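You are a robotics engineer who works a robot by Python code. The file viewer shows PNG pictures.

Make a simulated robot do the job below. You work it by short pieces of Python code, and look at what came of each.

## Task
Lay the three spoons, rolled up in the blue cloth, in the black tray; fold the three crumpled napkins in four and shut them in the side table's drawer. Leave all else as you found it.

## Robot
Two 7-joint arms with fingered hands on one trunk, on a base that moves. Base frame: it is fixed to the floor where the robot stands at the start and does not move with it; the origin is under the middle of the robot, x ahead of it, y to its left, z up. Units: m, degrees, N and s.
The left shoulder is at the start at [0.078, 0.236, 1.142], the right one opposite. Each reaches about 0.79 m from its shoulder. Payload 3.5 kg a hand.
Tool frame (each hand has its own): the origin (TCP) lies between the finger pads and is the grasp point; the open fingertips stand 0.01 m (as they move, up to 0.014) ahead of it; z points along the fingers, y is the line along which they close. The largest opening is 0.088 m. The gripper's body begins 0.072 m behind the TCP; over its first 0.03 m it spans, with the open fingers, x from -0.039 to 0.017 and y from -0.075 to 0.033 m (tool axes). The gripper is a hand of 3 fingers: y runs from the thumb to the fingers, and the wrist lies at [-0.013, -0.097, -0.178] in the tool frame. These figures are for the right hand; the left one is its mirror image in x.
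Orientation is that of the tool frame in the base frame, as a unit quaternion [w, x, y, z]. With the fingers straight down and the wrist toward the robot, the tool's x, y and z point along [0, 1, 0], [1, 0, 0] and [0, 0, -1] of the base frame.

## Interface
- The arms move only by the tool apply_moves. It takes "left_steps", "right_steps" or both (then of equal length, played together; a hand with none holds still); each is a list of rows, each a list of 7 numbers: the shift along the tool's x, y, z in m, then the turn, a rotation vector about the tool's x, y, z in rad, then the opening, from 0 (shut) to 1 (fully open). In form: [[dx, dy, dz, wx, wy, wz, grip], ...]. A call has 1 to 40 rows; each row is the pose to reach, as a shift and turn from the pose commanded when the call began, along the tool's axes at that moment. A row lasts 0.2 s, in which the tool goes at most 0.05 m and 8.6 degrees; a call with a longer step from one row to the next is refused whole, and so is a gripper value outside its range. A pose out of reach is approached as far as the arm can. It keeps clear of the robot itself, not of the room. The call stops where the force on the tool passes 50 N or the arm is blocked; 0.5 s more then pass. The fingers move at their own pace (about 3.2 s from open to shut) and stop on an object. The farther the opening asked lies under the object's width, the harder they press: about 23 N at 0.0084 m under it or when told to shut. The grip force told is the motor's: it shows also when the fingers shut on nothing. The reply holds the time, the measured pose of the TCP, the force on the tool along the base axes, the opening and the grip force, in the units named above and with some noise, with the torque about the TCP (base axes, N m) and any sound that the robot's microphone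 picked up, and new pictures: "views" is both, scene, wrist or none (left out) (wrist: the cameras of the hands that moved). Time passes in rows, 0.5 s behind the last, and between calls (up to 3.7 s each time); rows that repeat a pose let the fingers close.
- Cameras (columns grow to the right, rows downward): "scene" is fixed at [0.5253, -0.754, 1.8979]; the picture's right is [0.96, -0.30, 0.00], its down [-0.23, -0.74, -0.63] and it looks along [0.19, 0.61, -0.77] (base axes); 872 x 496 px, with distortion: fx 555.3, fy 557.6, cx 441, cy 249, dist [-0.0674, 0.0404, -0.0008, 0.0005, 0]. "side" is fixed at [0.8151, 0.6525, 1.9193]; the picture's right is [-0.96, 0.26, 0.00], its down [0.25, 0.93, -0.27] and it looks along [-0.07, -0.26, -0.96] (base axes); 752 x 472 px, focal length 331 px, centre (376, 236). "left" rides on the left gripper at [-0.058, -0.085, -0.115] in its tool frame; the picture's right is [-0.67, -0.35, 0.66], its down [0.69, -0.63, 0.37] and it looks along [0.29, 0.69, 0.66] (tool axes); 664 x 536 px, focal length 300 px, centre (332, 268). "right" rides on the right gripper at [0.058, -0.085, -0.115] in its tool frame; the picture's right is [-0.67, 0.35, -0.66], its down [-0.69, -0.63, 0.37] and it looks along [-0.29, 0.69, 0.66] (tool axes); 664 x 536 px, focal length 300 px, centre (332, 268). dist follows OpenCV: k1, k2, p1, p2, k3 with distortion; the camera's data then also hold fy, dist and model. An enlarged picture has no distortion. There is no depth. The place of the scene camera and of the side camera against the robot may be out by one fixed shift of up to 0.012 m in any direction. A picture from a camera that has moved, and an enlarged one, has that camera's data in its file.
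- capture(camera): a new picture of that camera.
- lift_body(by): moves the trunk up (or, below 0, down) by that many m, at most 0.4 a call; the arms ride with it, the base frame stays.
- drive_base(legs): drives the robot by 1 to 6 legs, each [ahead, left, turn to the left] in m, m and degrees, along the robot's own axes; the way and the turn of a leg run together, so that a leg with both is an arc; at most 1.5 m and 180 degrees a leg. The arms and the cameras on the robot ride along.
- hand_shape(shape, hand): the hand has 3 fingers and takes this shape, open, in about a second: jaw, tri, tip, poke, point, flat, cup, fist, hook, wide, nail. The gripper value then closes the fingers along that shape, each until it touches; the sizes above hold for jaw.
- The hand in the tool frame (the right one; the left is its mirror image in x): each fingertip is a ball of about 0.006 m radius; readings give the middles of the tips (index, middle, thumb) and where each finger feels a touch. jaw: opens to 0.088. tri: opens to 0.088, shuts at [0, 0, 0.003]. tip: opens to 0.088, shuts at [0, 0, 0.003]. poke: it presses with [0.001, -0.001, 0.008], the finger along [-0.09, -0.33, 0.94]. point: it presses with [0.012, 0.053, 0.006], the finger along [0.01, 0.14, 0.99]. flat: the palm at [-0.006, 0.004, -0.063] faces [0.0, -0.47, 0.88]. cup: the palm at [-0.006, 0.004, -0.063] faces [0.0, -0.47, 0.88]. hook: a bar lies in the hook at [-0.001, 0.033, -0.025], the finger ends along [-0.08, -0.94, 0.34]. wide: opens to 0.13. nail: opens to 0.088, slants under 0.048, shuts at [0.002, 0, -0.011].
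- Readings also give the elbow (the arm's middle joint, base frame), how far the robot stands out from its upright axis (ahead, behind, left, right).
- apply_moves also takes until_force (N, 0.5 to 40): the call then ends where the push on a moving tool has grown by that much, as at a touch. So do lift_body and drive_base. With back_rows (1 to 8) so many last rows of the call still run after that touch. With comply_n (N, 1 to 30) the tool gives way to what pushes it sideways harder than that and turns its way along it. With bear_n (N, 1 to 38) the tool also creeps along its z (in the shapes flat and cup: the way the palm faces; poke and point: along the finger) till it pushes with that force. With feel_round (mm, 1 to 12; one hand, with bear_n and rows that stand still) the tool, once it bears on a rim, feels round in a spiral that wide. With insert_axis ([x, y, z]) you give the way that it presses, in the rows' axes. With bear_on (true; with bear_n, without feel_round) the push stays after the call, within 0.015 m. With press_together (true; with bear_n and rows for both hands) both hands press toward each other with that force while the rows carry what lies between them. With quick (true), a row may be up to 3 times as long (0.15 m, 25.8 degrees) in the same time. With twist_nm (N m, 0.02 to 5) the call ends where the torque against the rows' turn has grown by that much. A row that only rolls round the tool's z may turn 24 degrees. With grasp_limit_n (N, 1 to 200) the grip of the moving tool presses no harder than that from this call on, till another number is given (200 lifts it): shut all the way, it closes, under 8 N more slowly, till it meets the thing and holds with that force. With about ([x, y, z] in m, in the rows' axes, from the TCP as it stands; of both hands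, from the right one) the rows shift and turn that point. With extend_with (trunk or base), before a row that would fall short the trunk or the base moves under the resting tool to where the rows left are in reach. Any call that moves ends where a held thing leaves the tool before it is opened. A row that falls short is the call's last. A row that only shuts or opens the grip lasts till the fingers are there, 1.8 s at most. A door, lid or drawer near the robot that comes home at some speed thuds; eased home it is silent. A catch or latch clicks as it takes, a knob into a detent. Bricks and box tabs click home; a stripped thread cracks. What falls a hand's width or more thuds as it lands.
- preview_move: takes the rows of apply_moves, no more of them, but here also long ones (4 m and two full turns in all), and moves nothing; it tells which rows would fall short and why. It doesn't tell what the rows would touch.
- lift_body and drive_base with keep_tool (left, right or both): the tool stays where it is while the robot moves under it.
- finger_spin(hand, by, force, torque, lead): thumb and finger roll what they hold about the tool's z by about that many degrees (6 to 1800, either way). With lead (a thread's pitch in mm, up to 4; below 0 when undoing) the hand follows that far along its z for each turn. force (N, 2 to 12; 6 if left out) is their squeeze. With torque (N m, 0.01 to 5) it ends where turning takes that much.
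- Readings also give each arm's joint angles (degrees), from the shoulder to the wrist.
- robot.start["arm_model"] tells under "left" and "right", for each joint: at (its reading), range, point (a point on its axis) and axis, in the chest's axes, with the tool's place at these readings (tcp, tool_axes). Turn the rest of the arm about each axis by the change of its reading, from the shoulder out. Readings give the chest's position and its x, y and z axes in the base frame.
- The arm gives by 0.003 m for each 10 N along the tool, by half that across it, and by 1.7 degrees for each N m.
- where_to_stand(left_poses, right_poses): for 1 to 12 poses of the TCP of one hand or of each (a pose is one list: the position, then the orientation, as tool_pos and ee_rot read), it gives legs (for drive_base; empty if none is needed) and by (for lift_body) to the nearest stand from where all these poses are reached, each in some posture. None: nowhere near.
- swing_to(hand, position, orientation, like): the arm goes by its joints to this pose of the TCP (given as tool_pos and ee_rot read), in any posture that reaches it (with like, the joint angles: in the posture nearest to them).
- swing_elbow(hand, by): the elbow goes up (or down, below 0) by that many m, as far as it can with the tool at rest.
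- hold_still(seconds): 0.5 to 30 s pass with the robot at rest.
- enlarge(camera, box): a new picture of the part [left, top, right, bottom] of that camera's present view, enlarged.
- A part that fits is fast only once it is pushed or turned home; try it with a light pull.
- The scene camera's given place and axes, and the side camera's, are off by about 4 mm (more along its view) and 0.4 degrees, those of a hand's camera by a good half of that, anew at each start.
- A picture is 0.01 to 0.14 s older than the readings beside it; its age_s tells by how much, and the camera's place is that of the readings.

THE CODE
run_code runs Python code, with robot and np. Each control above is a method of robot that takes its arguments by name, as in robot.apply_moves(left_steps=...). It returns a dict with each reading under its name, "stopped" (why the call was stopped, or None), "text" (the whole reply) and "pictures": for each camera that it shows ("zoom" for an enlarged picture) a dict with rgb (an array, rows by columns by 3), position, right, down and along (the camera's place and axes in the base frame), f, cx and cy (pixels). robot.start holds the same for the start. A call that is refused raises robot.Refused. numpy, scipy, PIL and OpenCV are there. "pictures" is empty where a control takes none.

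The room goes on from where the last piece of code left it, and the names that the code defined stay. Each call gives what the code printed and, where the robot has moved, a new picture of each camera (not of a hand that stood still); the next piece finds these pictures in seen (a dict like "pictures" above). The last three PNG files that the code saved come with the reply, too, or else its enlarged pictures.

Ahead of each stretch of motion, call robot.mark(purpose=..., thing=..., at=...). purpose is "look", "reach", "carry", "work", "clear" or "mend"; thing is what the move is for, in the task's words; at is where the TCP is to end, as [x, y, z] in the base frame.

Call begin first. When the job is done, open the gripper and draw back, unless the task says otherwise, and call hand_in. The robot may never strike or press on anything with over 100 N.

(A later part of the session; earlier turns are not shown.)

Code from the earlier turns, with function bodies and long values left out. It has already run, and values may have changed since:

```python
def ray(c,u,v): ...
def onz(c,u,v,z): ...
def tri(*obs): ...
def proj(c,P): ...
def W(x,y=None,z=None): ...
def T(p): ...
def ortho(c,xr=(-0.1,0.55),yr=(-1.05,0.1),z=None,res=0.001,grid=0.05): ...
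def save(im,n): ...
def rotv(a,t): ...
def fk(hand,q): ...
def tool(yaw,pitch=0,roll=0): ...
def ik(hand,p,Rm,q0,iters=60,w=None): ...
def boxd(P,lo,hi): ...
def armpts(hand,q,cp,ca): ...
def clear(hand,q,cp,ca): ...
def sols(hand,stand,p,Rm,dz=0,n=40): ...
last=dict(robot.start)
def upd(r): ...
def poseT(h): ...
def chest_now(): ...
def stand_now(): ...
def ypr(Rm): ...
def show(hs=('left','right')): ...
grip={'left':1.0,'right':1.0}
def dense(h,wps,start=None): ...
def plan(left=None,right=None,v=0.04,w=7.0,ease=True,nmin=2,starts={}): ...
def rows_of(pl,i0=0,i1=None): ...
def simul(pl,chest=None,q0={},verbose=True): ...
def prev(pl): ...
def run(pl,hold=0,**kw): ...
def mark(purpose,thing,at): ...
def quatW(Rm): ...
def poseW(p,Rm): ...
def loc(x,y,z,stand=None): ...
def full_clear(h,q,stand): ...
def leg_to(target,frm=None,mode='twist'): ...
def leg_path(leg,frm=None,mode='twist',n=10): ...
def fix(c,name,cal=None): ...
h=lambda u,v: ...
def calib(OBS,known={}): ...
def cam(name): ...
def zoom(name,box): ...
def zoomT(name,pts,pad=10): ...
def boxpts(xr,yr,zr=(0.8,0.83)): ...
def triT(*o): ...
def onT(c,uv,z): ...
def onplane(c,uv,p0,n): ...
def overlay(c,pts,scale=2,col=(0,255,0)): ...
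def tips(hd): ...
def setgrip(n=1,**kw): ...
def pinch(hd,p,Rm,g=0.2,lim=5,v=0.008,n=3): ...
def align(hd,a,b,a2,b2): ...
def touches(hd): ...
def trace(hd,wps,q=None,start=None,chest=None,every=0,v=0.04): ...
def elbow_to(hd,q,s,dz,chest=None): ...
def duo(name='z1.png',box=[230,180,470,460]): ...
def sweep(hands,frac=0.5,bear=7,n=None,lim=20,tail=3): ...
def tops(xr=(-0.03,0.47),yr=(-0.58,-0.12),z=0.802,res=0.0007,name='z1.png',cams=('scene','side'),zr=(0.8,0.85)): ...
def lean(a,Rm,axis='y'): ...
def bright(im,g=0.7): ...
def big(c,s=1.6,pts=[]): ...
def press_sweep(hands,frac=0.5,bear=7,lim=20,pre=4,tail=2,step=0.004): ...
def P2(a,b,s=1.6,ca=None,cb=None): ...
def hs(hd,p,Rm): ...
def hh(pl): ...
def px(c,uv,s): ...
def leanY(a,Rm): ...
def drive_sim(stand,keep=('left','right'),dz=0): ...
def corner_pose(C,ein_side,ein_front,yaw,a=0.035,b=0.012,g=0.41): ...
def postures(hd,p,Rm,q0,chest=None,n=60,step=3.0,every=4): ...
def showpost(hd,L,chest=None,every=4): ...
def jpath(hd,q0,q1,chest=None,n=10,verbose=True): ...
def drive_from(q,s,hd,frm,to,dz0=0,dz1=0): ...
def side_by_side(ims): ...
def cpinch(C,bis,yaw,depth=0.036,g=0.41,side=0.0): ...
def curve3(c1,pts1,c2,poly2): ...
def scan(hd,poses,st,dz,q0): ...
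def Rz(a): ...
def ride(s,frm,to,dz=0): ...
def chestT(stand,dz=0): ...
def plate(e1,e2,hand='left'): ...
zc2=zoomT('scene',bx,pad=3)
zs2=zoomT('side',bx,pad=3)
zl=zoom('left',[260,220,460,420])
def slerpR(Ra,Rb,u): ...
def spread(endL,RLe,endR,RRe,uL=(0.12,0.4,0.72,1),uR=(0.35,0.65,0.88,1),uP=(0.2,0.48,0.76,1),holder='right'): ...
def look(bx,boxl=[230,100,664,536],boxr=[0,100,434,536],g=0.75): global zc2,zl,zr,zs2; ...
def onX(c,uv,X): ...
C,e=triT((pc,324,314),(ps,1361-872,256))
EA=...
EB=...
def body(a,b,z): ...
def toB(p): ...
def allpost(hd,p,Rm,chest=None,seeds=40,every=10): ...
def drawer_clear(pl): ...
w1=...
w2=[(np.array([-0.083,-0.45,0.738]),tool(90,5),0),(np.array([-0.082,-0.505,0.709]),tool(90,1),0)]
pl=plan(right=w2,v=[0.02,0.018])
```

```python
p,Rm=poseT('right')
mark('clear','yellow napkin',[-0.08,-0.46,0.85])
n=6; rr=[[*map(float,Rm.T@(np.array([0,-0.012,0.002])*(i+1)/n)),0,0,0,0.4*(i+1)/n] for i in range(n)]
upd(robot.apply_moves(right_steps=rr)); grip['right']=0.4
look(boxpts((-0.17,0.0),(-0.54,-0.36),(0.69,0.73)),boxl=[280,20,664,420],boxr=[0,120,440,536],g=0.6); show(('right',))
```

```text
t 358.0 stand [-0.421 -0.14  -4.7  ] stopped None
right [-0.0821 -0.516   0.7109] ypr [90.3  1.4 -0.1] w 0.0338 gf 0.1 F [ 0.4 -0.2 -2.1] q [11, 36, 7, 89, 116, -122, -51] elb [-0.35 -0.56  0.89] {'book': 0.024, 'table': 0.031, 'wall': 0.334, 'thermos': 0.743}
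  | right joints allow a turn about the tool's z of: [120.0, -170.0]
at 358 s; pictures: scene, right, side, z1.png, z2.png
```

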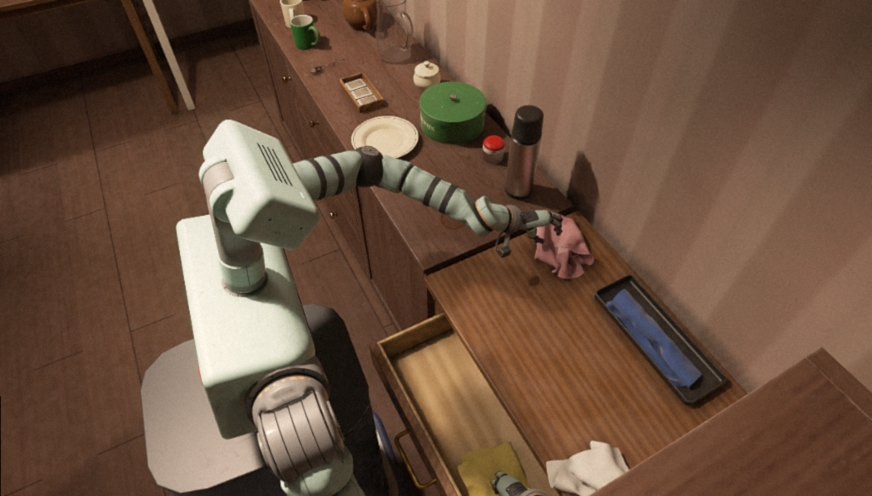

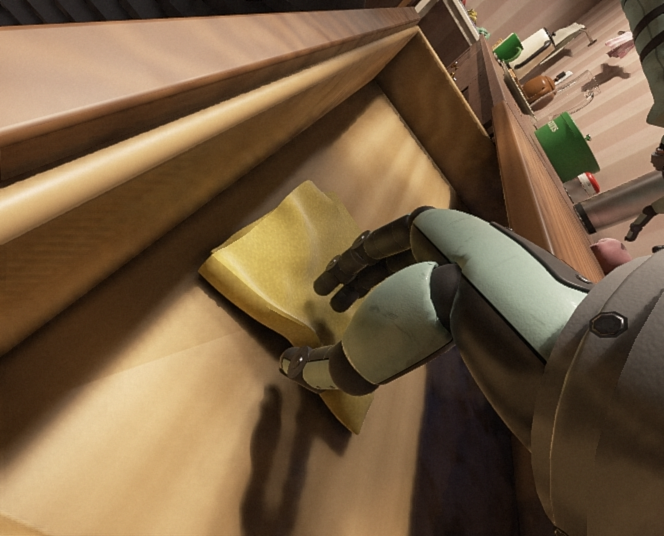

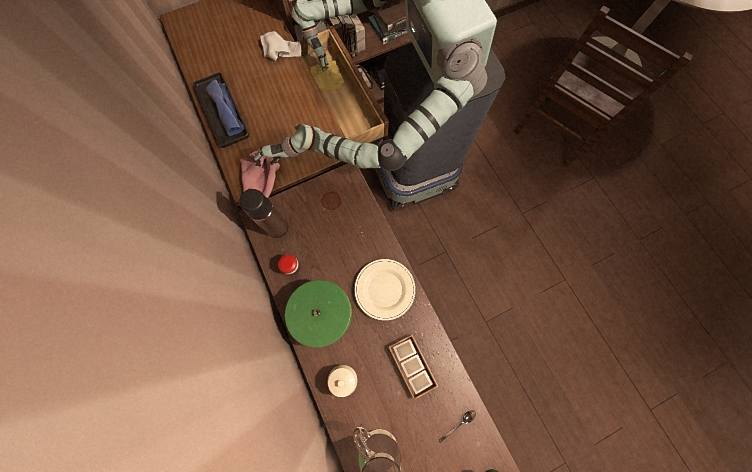

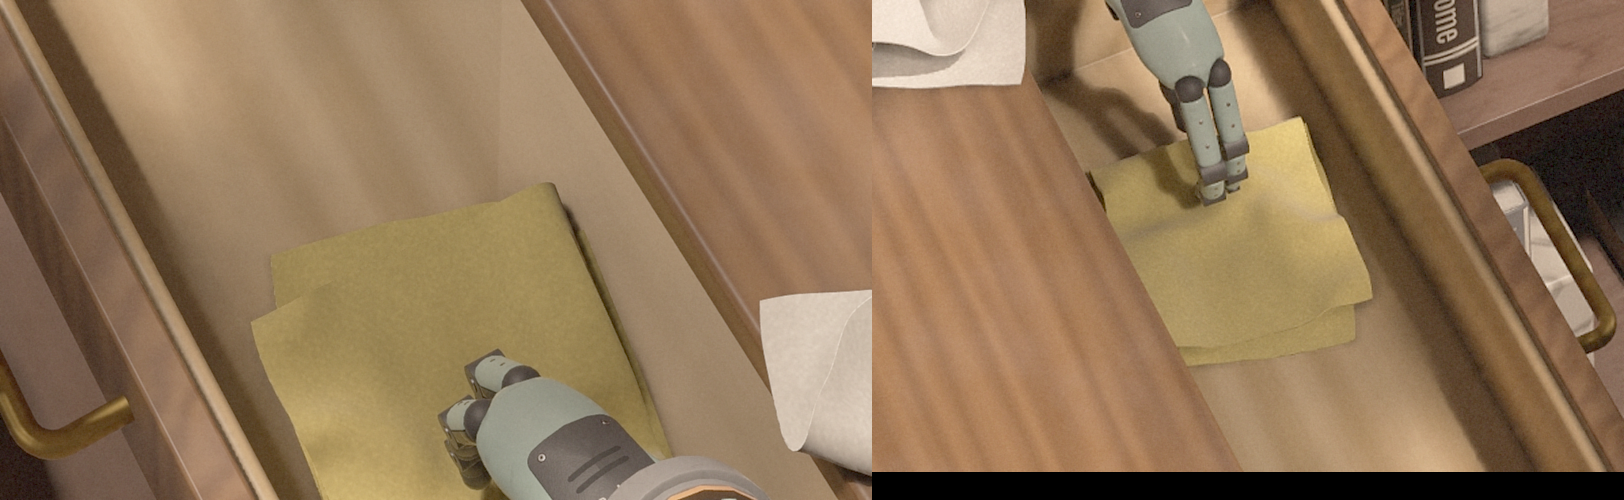

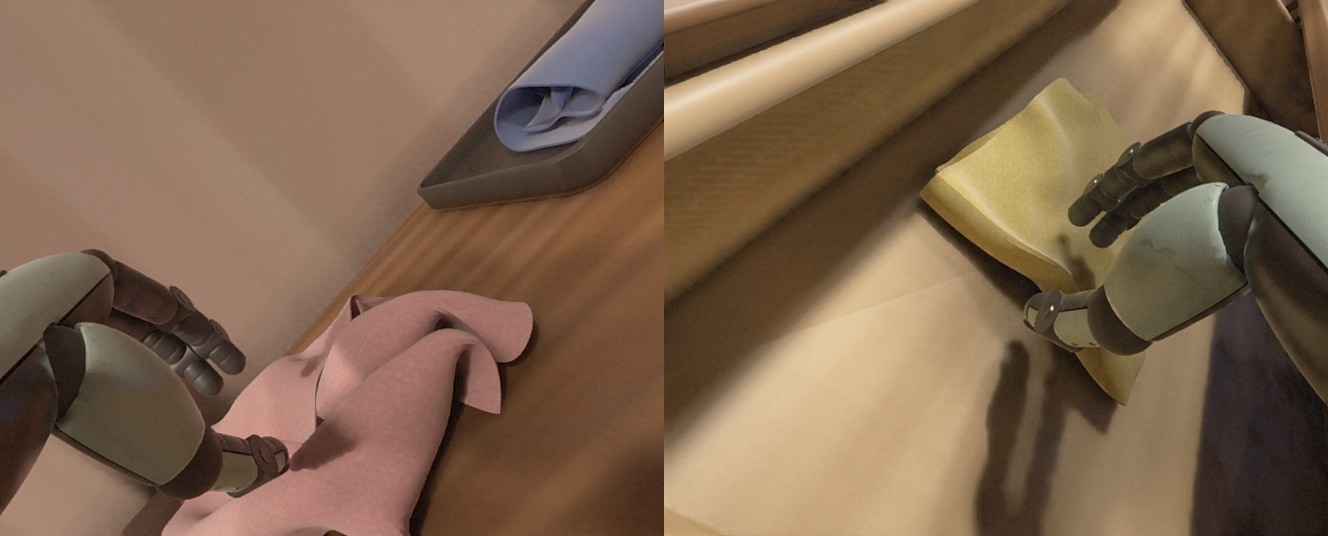

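```python
b=zoom('left',[310,230,510,400])
save(bright(overlay(b,[C,*EA[:3],*EB[:3]]+tips('left'),2),0.8),'z1.png')
```

```text
at 358 s; pictures: z1.png
```

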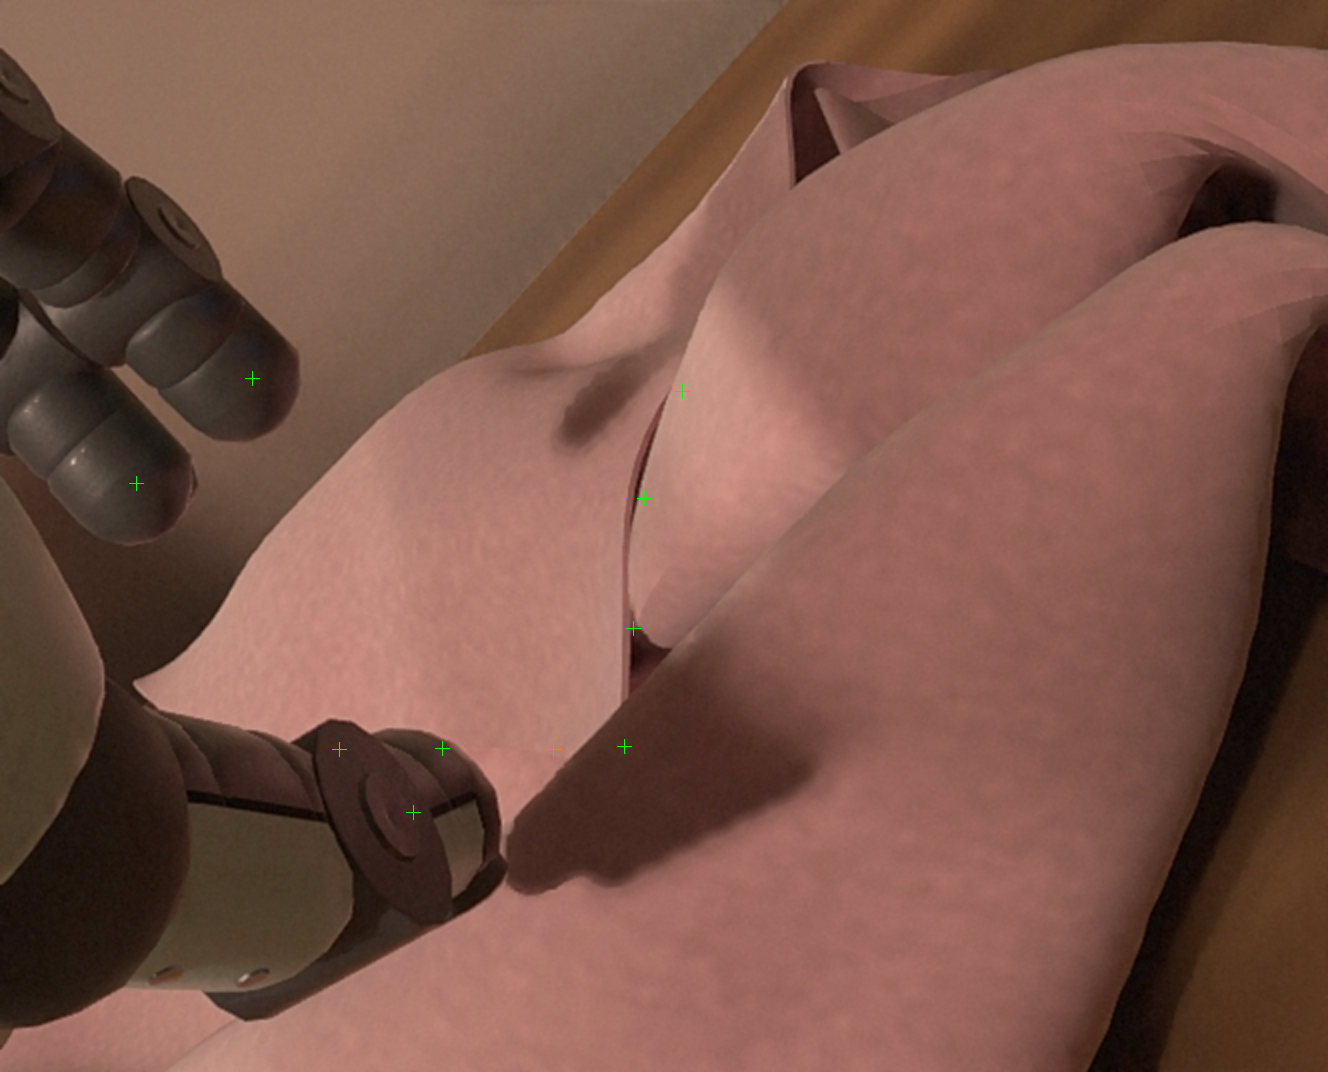

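```python
print(last['left_fingertips'])
p,Rm=poseT('right'); pL,RL=poseT('left')
RP=tool(-6,26); th=np.array(last['left_fingertips'][2])
def thumb_at(P,Rm=RP): return np.array(P)-Rm@th
wl=[(thumb_at([0.305,-0.079,0.85]),tool(-9,28),0.35),(thumb_at([0.312,-0.080,0.838]),RP,0.35),(thumb_at([0.3135,-0.080,0.822]),RP,0.35),(thumb_at([0.315,-0.080,0.8125]),RP,0.35)]
wr=[(p+[0,0.002,0.035],Rm,0.4),(np.array([-0.082,-0.47,0.81]),tool(80,5),0.4),(np.array([-0.06,-0.41,0.875]),tool(62,22),0.4),(np.array([-0.03,-0.36,0.90]),tool(50,40),0.4)]
pl=plan(left=wl,right=wr,v=[0.02,0.04,0.04,0.03]); simul(pl); hh(pl); drawer_clear(pl); trace('right',wr,every=2); print([w[0].round(3) for w in wl])
```

```text
[[-0.0056, 0.0212, 0.0045], [0.0089, 0.0208, 0.0034], [-0.0004, -0.0213, 0.0037]]
left rows 12 bad [] {'book': 0.587, 'table': 0.043, 'wall': 0.169, 'thermos': 0.157} q end [ 74.  27. -72.  51.  20. -42.  92.] elb [-0.05  0.12  1.03] max dq 4.0
right rows 12 bad [] {'book': 0.023, 'table': 0.027, 'wall': 0.333, 'thermos': 0.64} q end [  4.  13.  18. 126. 105. -89. -23.] elb [-0.39 -0.46  0.84] max dq 9.0
hand-hand 0.284 lowest body {'left': 0.818, 'right': 0.721}
drawer/table clearance {'left': 0.018, 'right': 0.036}
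    0 [  11.   36.    7.   88.  116. -122.  -52.] [-0.35 -0.56  0.89] 0.023
    2 [  10.   41.    7.   96.  123. -121.  -42.] [-0.36 -0.58  0.91] 0.027
    4 [   8.   42.    9.  111.  123. -113.  -27.] [-0.37 -0.59  0.91] 0.05
    6 [   7.   37.   14.  118.  121. -105.  -20.] [-0.38 -0.57  0.89] 0.068
    8 [  6.  28.  16. 123. 114. -97. -18.] [-0.38 -0.53  0.87] 0.095
    10 [  5.  16.  18. 126. 106. -90. -21.] [-0.39 -0.47  0.84] 0.121
right book 0.023 elbow-table 0.173 bad 0 q [  4.  13.  18. 126. 105. -89. -23.] elb [-0.39 -0.46  0.84]
[array([ 0.322, -0.08 ,  0.863]), array([ 0.329, -0.081,  0.851]), array([ 0.331, -0.081,  0.835]), array([ 0.332, -0.081,  0.825])]
at 358 s; pictures: none, as the robot has not moved
```

```python
mark('reach','pink napkin',wl[-1][0])
run(pl); show()
def lookp():
    look(boxpts((0.28,0.39),(-0.13,-0.04),(0.8,0.85)),boxl=[230,200,480,420],boxr=[150,100,480,400])
lookp()
```

```text
t 360.7 stand [-0.421 -0.14  -4.7  ] stopped None
left [ 0.3328 -0.0817  0.825 ] ypr [-6.3 26.5  0.3] w 0.0306 gf 0.1 F [-1.6  0.1 -2.2] q [74, 28, -72, 53, 20, -43, 93] elb [-0.05  0.12  1.03] {'book': 0.588, 'table': 0.045, 'wall': 0.171, 'thermos': 0.158}
right [-0.0299 -0.3602  0.9002] ypr [49.7 39.9 -0.2] w 0.0346 gf 0.2 F [-1.7 -2.  -1.5] q [4, 13, 17, 127, 104, -88, -22] elb [-0.39 -0.46  0.84] {'book': 0.13, 'table': 0.126, 'wall': 0.44, 'thermos': 0.64}
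  | left joints allow a turn about the tool's z of: [60.0, -50.0]
  | right joints allow a turn about the tool's z of: [50.0, -230.0]
at 361 s; pictures: scene, right, left, side, z1.png, z2.png
```

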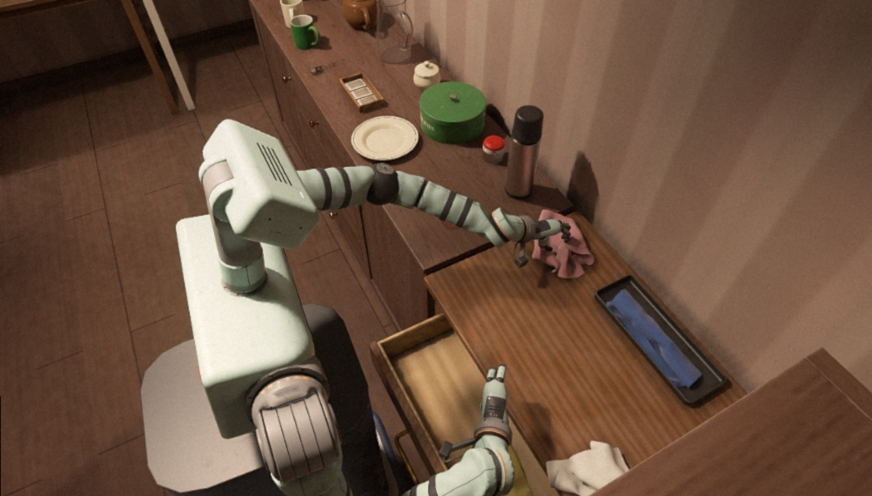

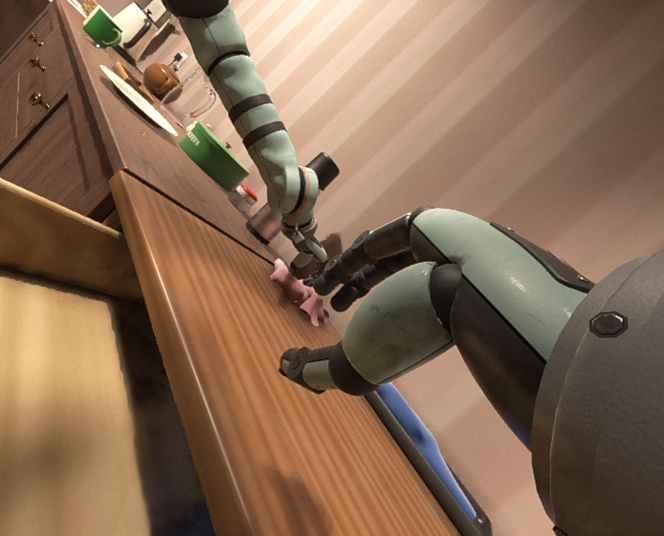

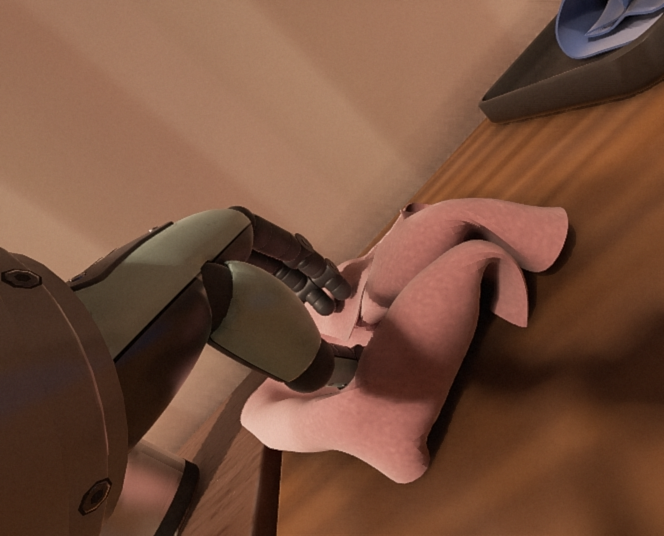

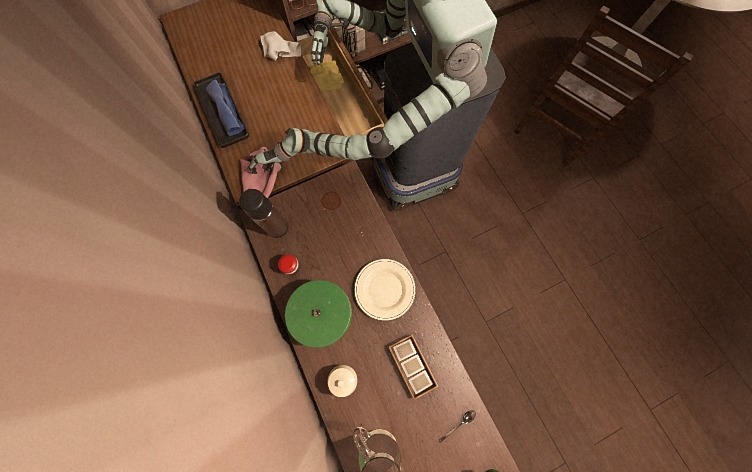

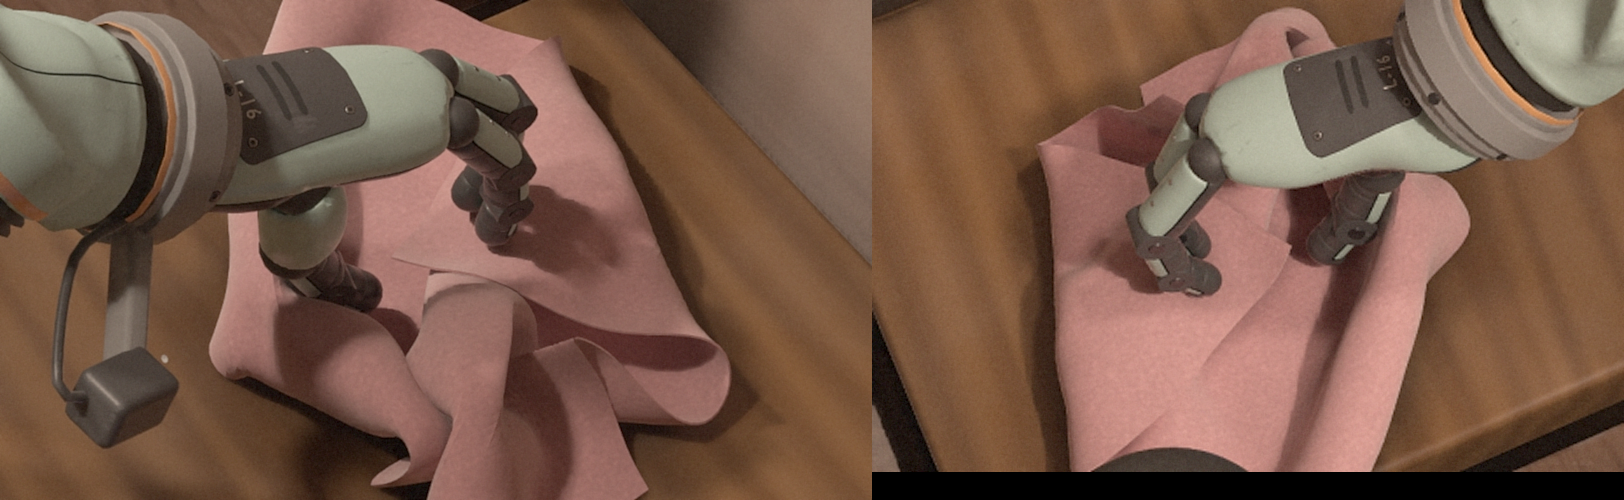

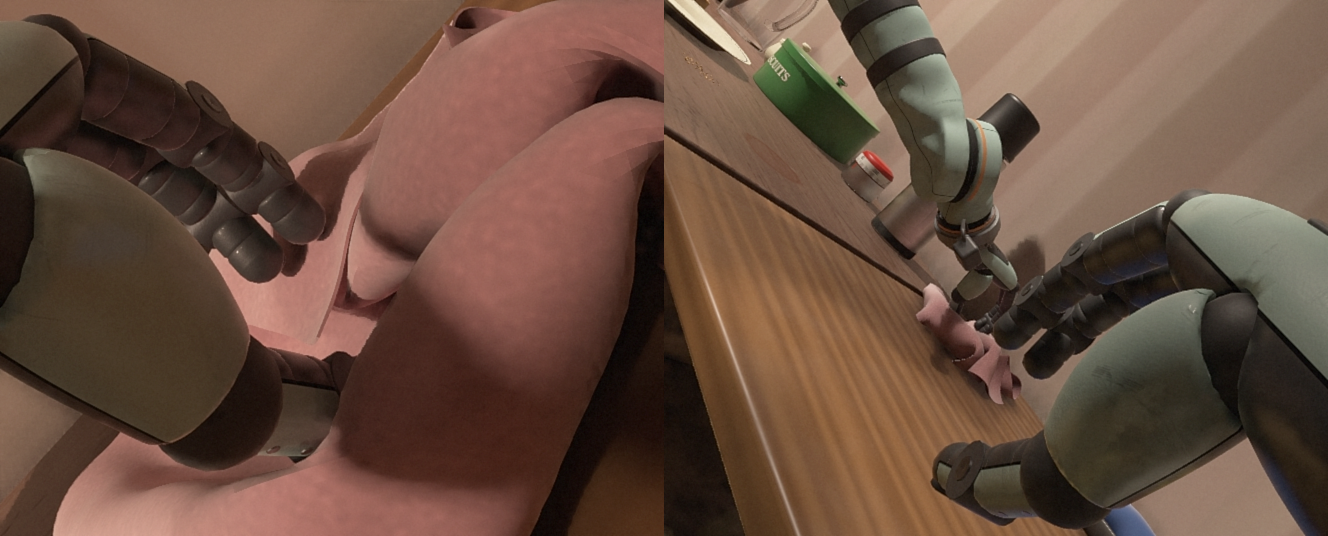

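```python
print([t.round(4) for t in tips('left')])
print(triT((zc2,392,257),(zs2,1290-872,244)))
p0=thumb_at([0.338,-0.0805,0.8135])
yv=RP[:,1]
pl=plan(left=[(p0,RP,0.35)],v=0.007); rw=rows_of(pl)['left_steps']
pL,RL=poseT('left'); e=np.array(rw[-1][:6]); m=6
for i in range(1,m+1):
    d=RL.T@(-yv*0.0154*i/m+np.array([0.001,0,0.004])*i/m)
    rw.append([*map(float,e[:3]+d),*map(float,e[3:]),0.35*(1-i/m)])
rw+=[rw[-1]]*2
mark('reach','pink napkin',p0)
upd(robot.apply_moves(left_steps=rw,grasp_limit_n=13)); grip['left']=0; show(('left',)); lookp()
```

```text
[array([ 0.3531, -0.0895,  0.8304]), array([ 0.3538, -0.075 ,  0.8313]), array([ 0.3154, -0.0801,  0.8122])]
(array([ 0.3246, -0.0796,  0.8226]), [0.0006, 0.0006])
t 363.7 stand [-0.421 -0.14  -4.7  ] stopped None
left [ 0.3428 -0.0802  0.8236] ypr [-5.8 25.7 -0.1] w 0.0079 gf 13.0 F [-0.7 -2.8 -2. ] q [75, 26, -72, 48, 22, -40, 90] elb [-0.05  0.11  1.03] {'book': 0.594, 'table': 0.045, 'wall': 0.161, 'thermos': 0.15}
  | left joints allow a turn about the tool's z of: [30.0, -40.0]
at 364 s; pictures: scene, left, side, z1.png, z2.png
```

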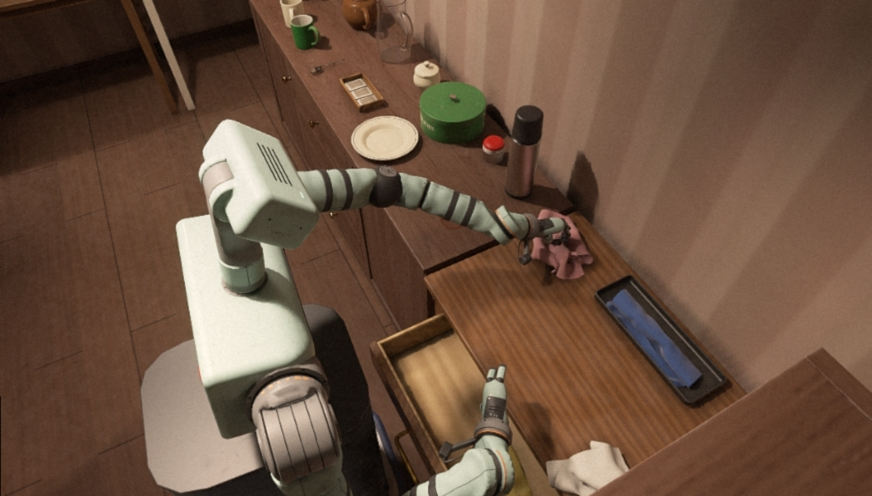

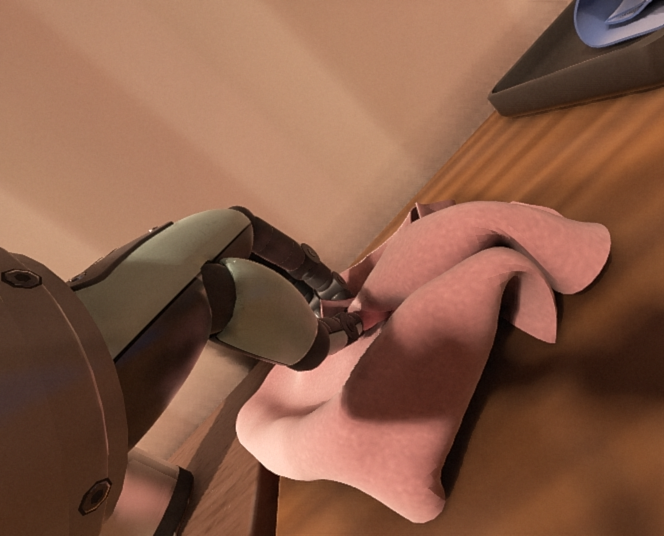

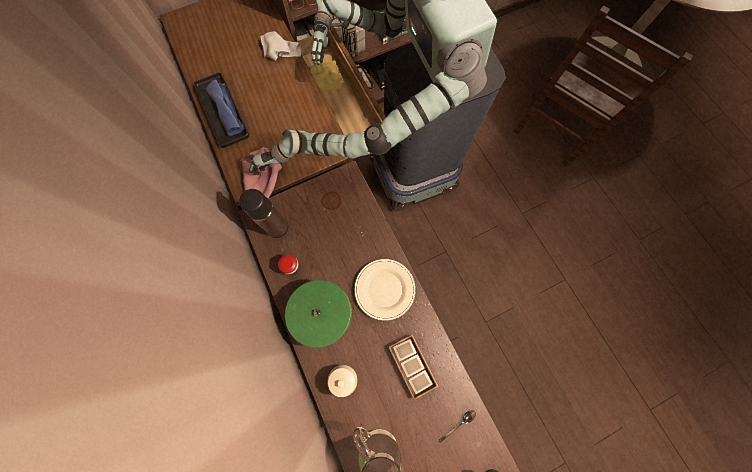

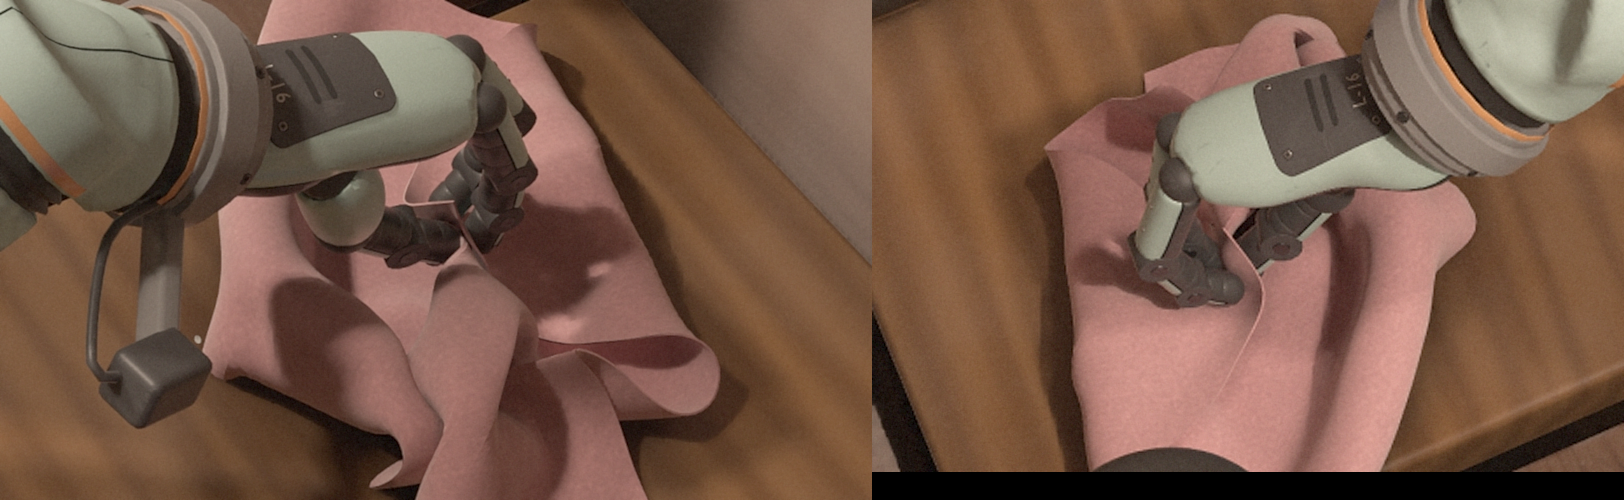

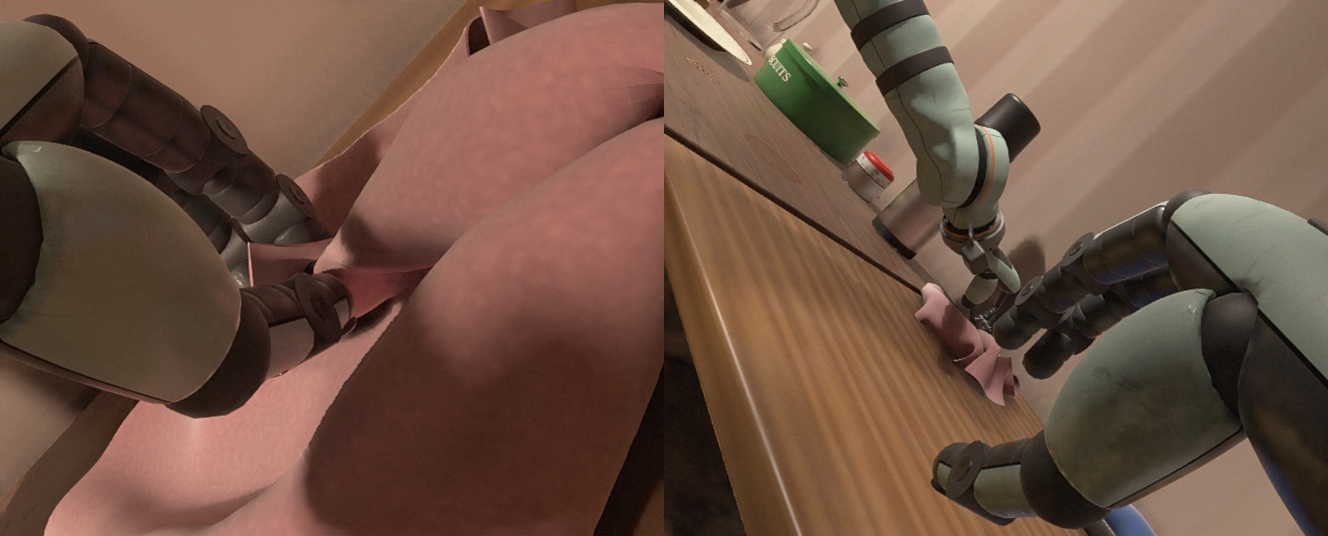

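```python
pL,RL=poseT('left'); yv=RL[:,1]
mark('mend','pink napkin',pL+[0,0.007,0.006])
seq=[(-yv*0.005,0.17),(-yv*0.008+[0,0.002,0.001],0.24),(-yv*0.009+[0,0.005,0.003],0.24),(-yv*0.008+[0,0.0075,0.006],0.24)]
rw=[[*map(float,RL.T@np.array(d)),0,0,0,g] for d,g in seq]
upd(robot.apply_moves(left_steps=rw)); grip['left']=0.24; show(('left',)); lookp()
```

```text
t 365.0 stand [-0.421 -0.14  -4.7  ] stopped None
left [ 0.3358 -0.0721  0.8257] ypr [-5.8 25.6 -0.1] w 0.0198 gf 0.1 F [-1.8 -1.4 -3.1] q [73, 29, -71, 53, 21, -42, 91] elb [-0.05  0.12  1.03] {'book': 0.598, 'table': 0.047, 'wall': 0.167, 'thermos': 0.148}
  | left joints allow a turn about the tool's z of: [60.0, -50.0]
at 365 s; pictures: scene, left, side, z1.png, z2.png
```

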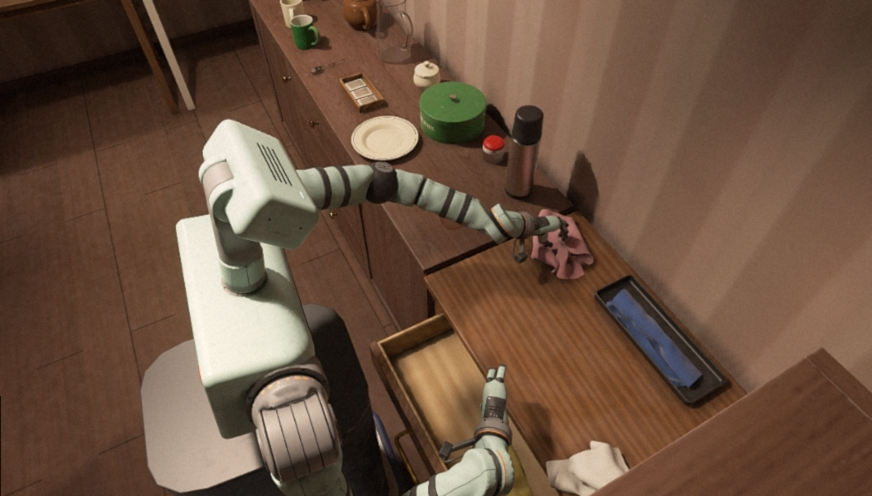

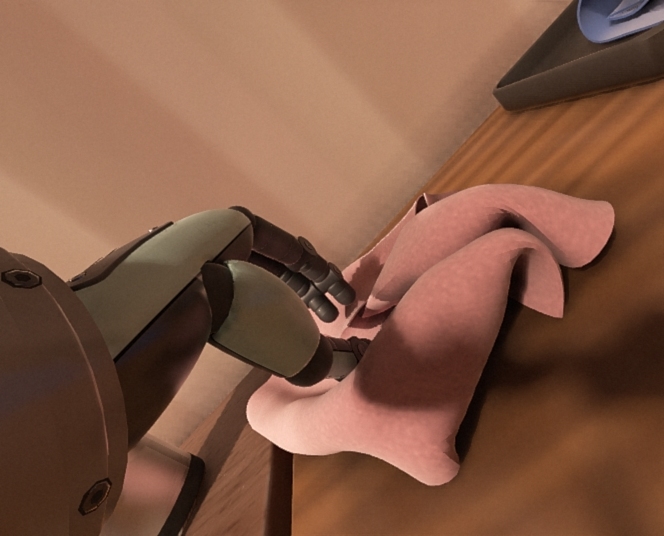

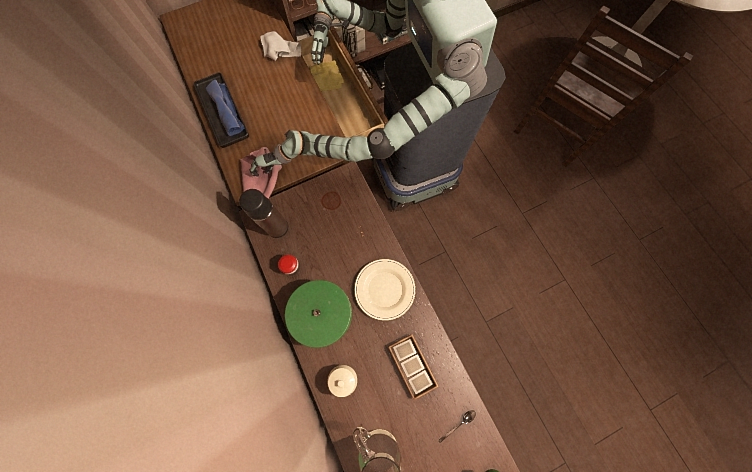

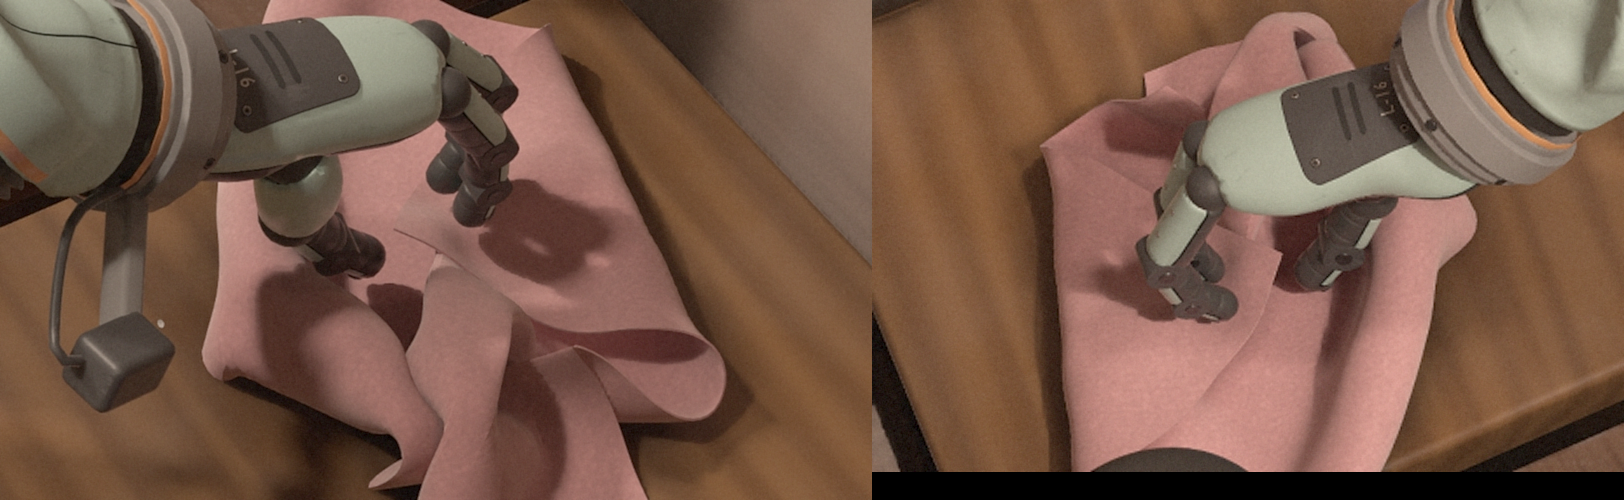

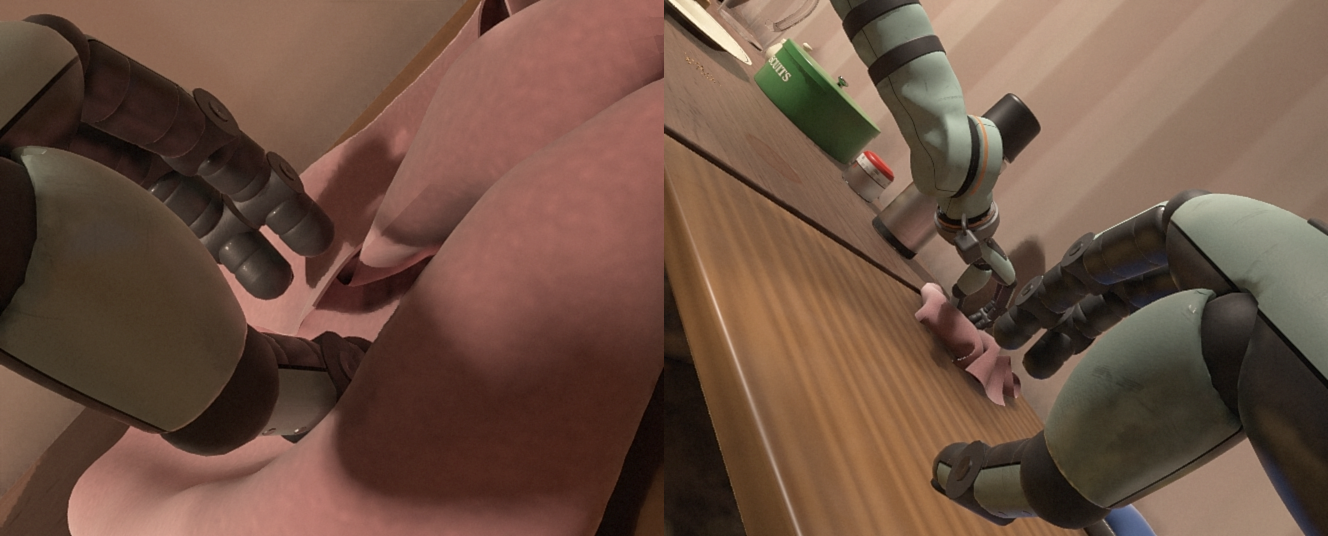

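```python
print([t.round(4) for t in tips('left')])
print('corner',triT((zc2,393,229),(zs2,1282-872,254),(zl,295,334)))
print('cone',triT((zc2,438,254),(zl,362,262)))
print(curve3(zc2,[(405,207),(420,185)],zs2,[(410,254),(404,290),(390,325),(365,360),(330,395),(300,425)]).round(4))
print(curve3(zc2,[(420,238),(445,255),(470,275)],zs2,[(410,254),(380,238),(355,225),(320,205),(280,185)]).round(4))
```

```text
[array([ 0.352 , -0.0779,  0.8294]), array([ 0.3518, -0.0646,  0.8306]), array([ 0.321 , -0.0705,  0.8153])]
corner (array([ 0.3271, -0.0715,  0.8286]), [0.0025, 0.0024, 0.0042])
cone (array([ 0.3368, -0.0849,  0.8229]), [0.0004, 0.0004])
[[ 0.342  -0.0623  0.8178]
 [ 0.3534 -0.0552  0.8145]]
[[ 0.3326 -0.0805  0.8277]
 [ 0.3369 -0.0879  0.825 ]
 [ 0.3411 -0.0956  0.8214]]
at 365 s; pictures: none, as the robot has not moved
```

```python
pL,RL=poseT('left'); yv=RL[:,1]
d0=np.array([0.341,-0.0705,0.8160])-tips('left')[2]
rw=[[*map(float,RL.T@(d0*u)),0,0,0,0.24] for u in (0.25,0.6,0.9,1)]
m=4
for i in range(1,m+1):
    d=RL.T@(d0-yv*0.0105*i/m+np.array([0.001,0,0.003])*i/m); rw.append([*map(float,d),0,0,0,0.24*(1-i/m)])
rw+=[rw[-1]]*2
upd(robot.apply_moves(left_steps=rw,grasp_limit_n=13)); grip['left']=0; show(('left',)); lookp()
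```

```text
t 367.4 stand [-0.421 -0.14  -4.7  ] stopped None
left [ 0.3474 -0.0706  0.8251] ypr [-5.8 25.7 -0.1] w 0.0 gf 8.6 F [ 0.3 -1.  -1.6] q [74, 27, -72, 47, 22, -38, 88] elb [-0.05  0.11  1.03] {'book': 0.604, 'table': 0.046, 'wall': 0.156, 'thermos': 0.141}
  | left joints allow a turn about the tool's z of: [30.0, -40.0]
at 368 s; pictures: scene, left, side, z1.png, z2.png
```

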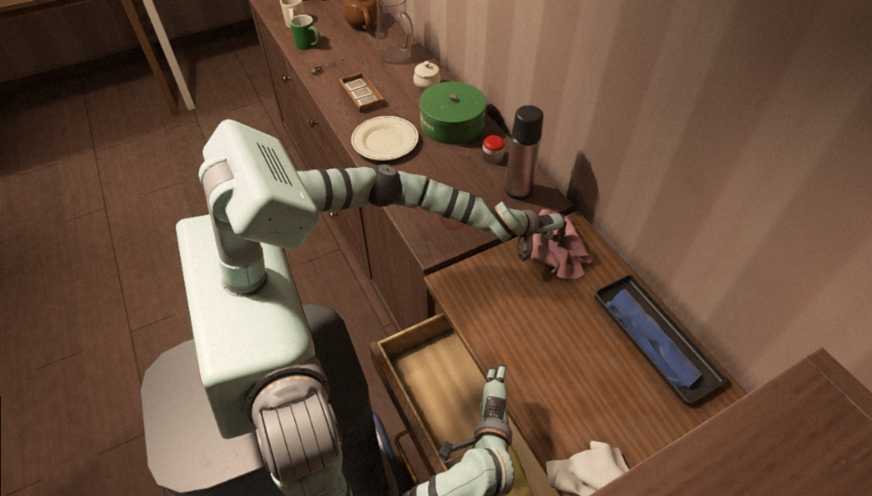

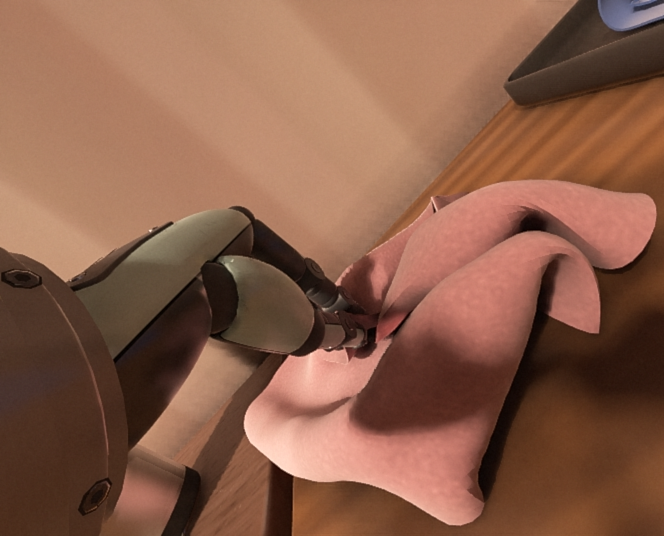

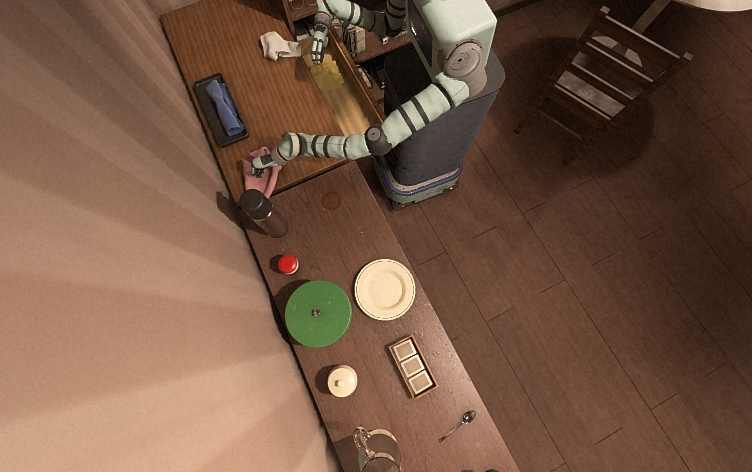

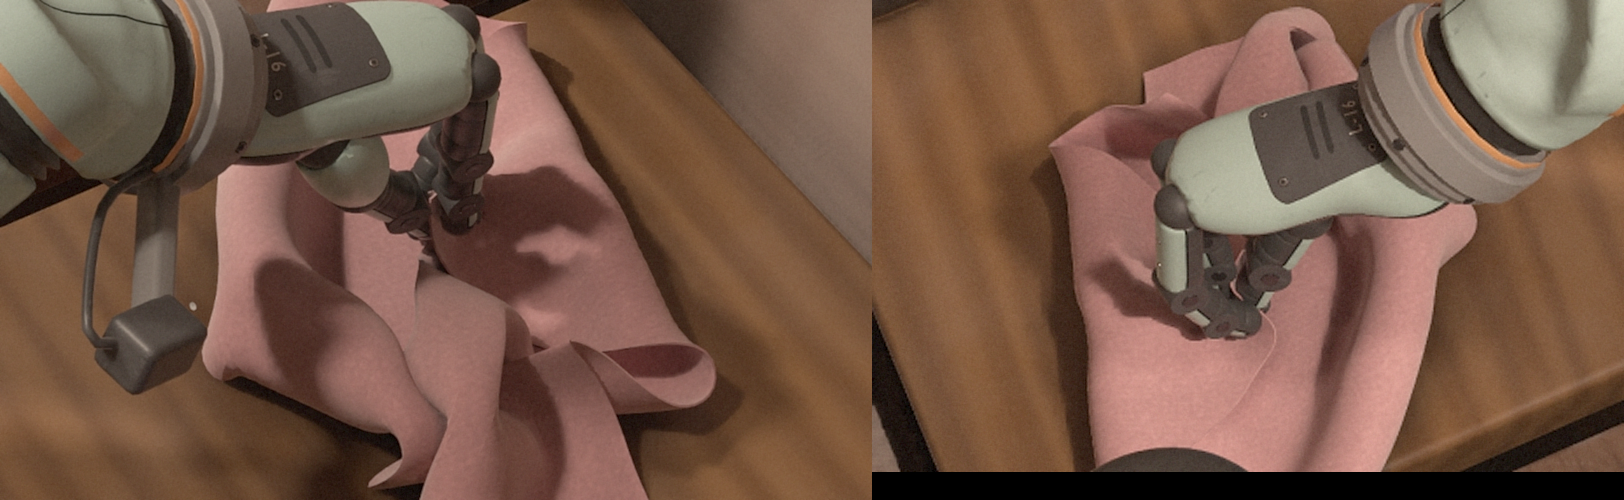

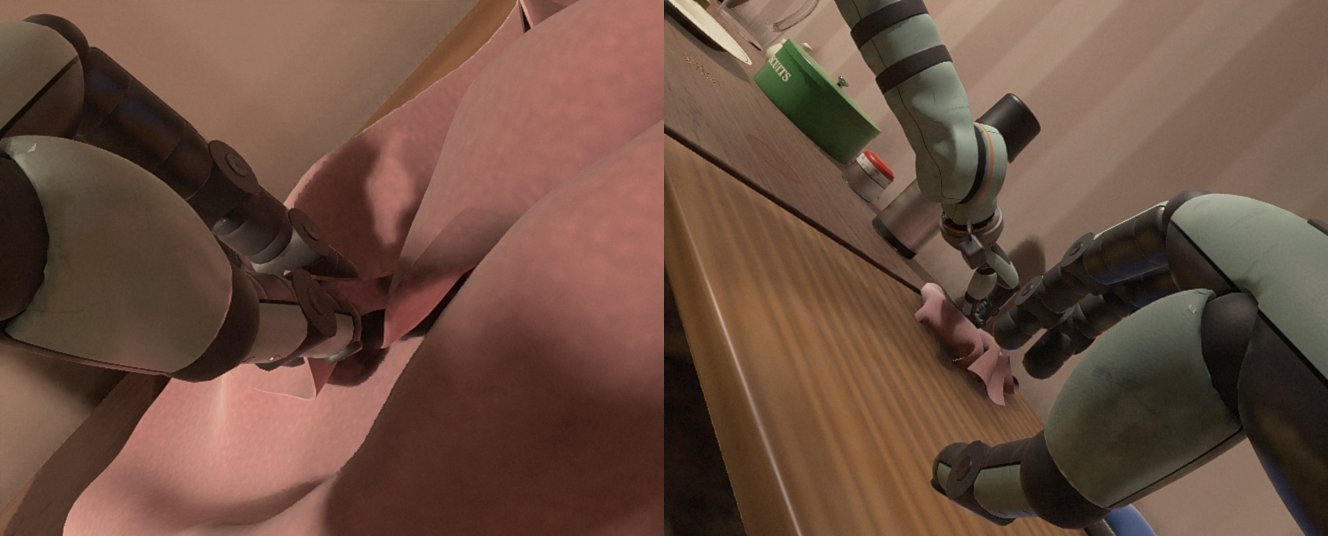

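```python
pL,RL=poseT('left')
wl=[(pL+[-0.002,0,0.04],RL,0),(np.array([0.31,-0.085,0.98]),tool(-12,30),0),(np.array([0.22,-0.11,1.10]),tool(-22,35),0),(np.array([0.13,-0.13,1.145]),tool(-30,38),0)]
pl=plan(left=wl,v=[0.015,0.03,0.035,0.025]); simul(pl); hh(pl); trace('left',wl,every=3)
```

```text
left rows 17 bad [] {'book': 0.554, 'table': 0.043, 'wall': 0.153, 'thermos': 0.14} q end [ 90.  62. -59. 122.  54. -70.  91.] elb [-0.07  0.25  1.18] max dq 7.0
hand-hand 0.277 lowest body {'left': 0.818}
    0 [ 75.  25. -72.  44.  22. -37.  87.] [-0.05  0.11  1.03] 0.604
    3 [ 79.  36. -69.  64.  32. -48.  85.] [-0.04  0.15  1.07] 0.6
    6 [ 83.  48. -66.  87.  41. -58.  84.] [-0.05  0.2   1.12] 0.581
    9 [ 88.  57. -62. 107.  49. -65.  86.] [-0.06  0.23  1.16] 0.562
    12 [ 90.  62. -59. 122.  54. -70.  91.] [-0.07  0.25  1.18] 0.554
left book 0.554 elbow-table 0.133 bad 0 q [ 90.  62. -59. 122.  54. -70.  91.] elb [-0.07  0.25  1.18]
at 368 s; pictures: none, as the robot has not moved
```

```python
mark('carry','pink napkin',wl[-1][0])
run(pl); show(('left',))
HB=boxpts((0.04,0.25),(-0.24,-0.02),(0.8,1.15))
look(HB,boxl=[200,100,664,536],boxr=[100,0,600,400])
```

```text
t 372.0 stand [-0.421 -0.14  -4.7  ] stopped None
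left [ 0.1291 -0.13    1.145 ] ypr [-29.8  37.9   0.1] w 0.0 gf 13.1 F [ 0.9 -0.2 -2.4] q [92, 63, -61, 123, 54, -70, 93] elb [-0.08  0.25  1.19] {'book': 0.555, 'table': 0.333, 'wall': 0.378, 'thermos': 0.337}
  | left joints allow a turn about the tool's z of: [30.0, -50.0]
at 375 s; pictures: scene, left, side, z1.png, z2.png
```

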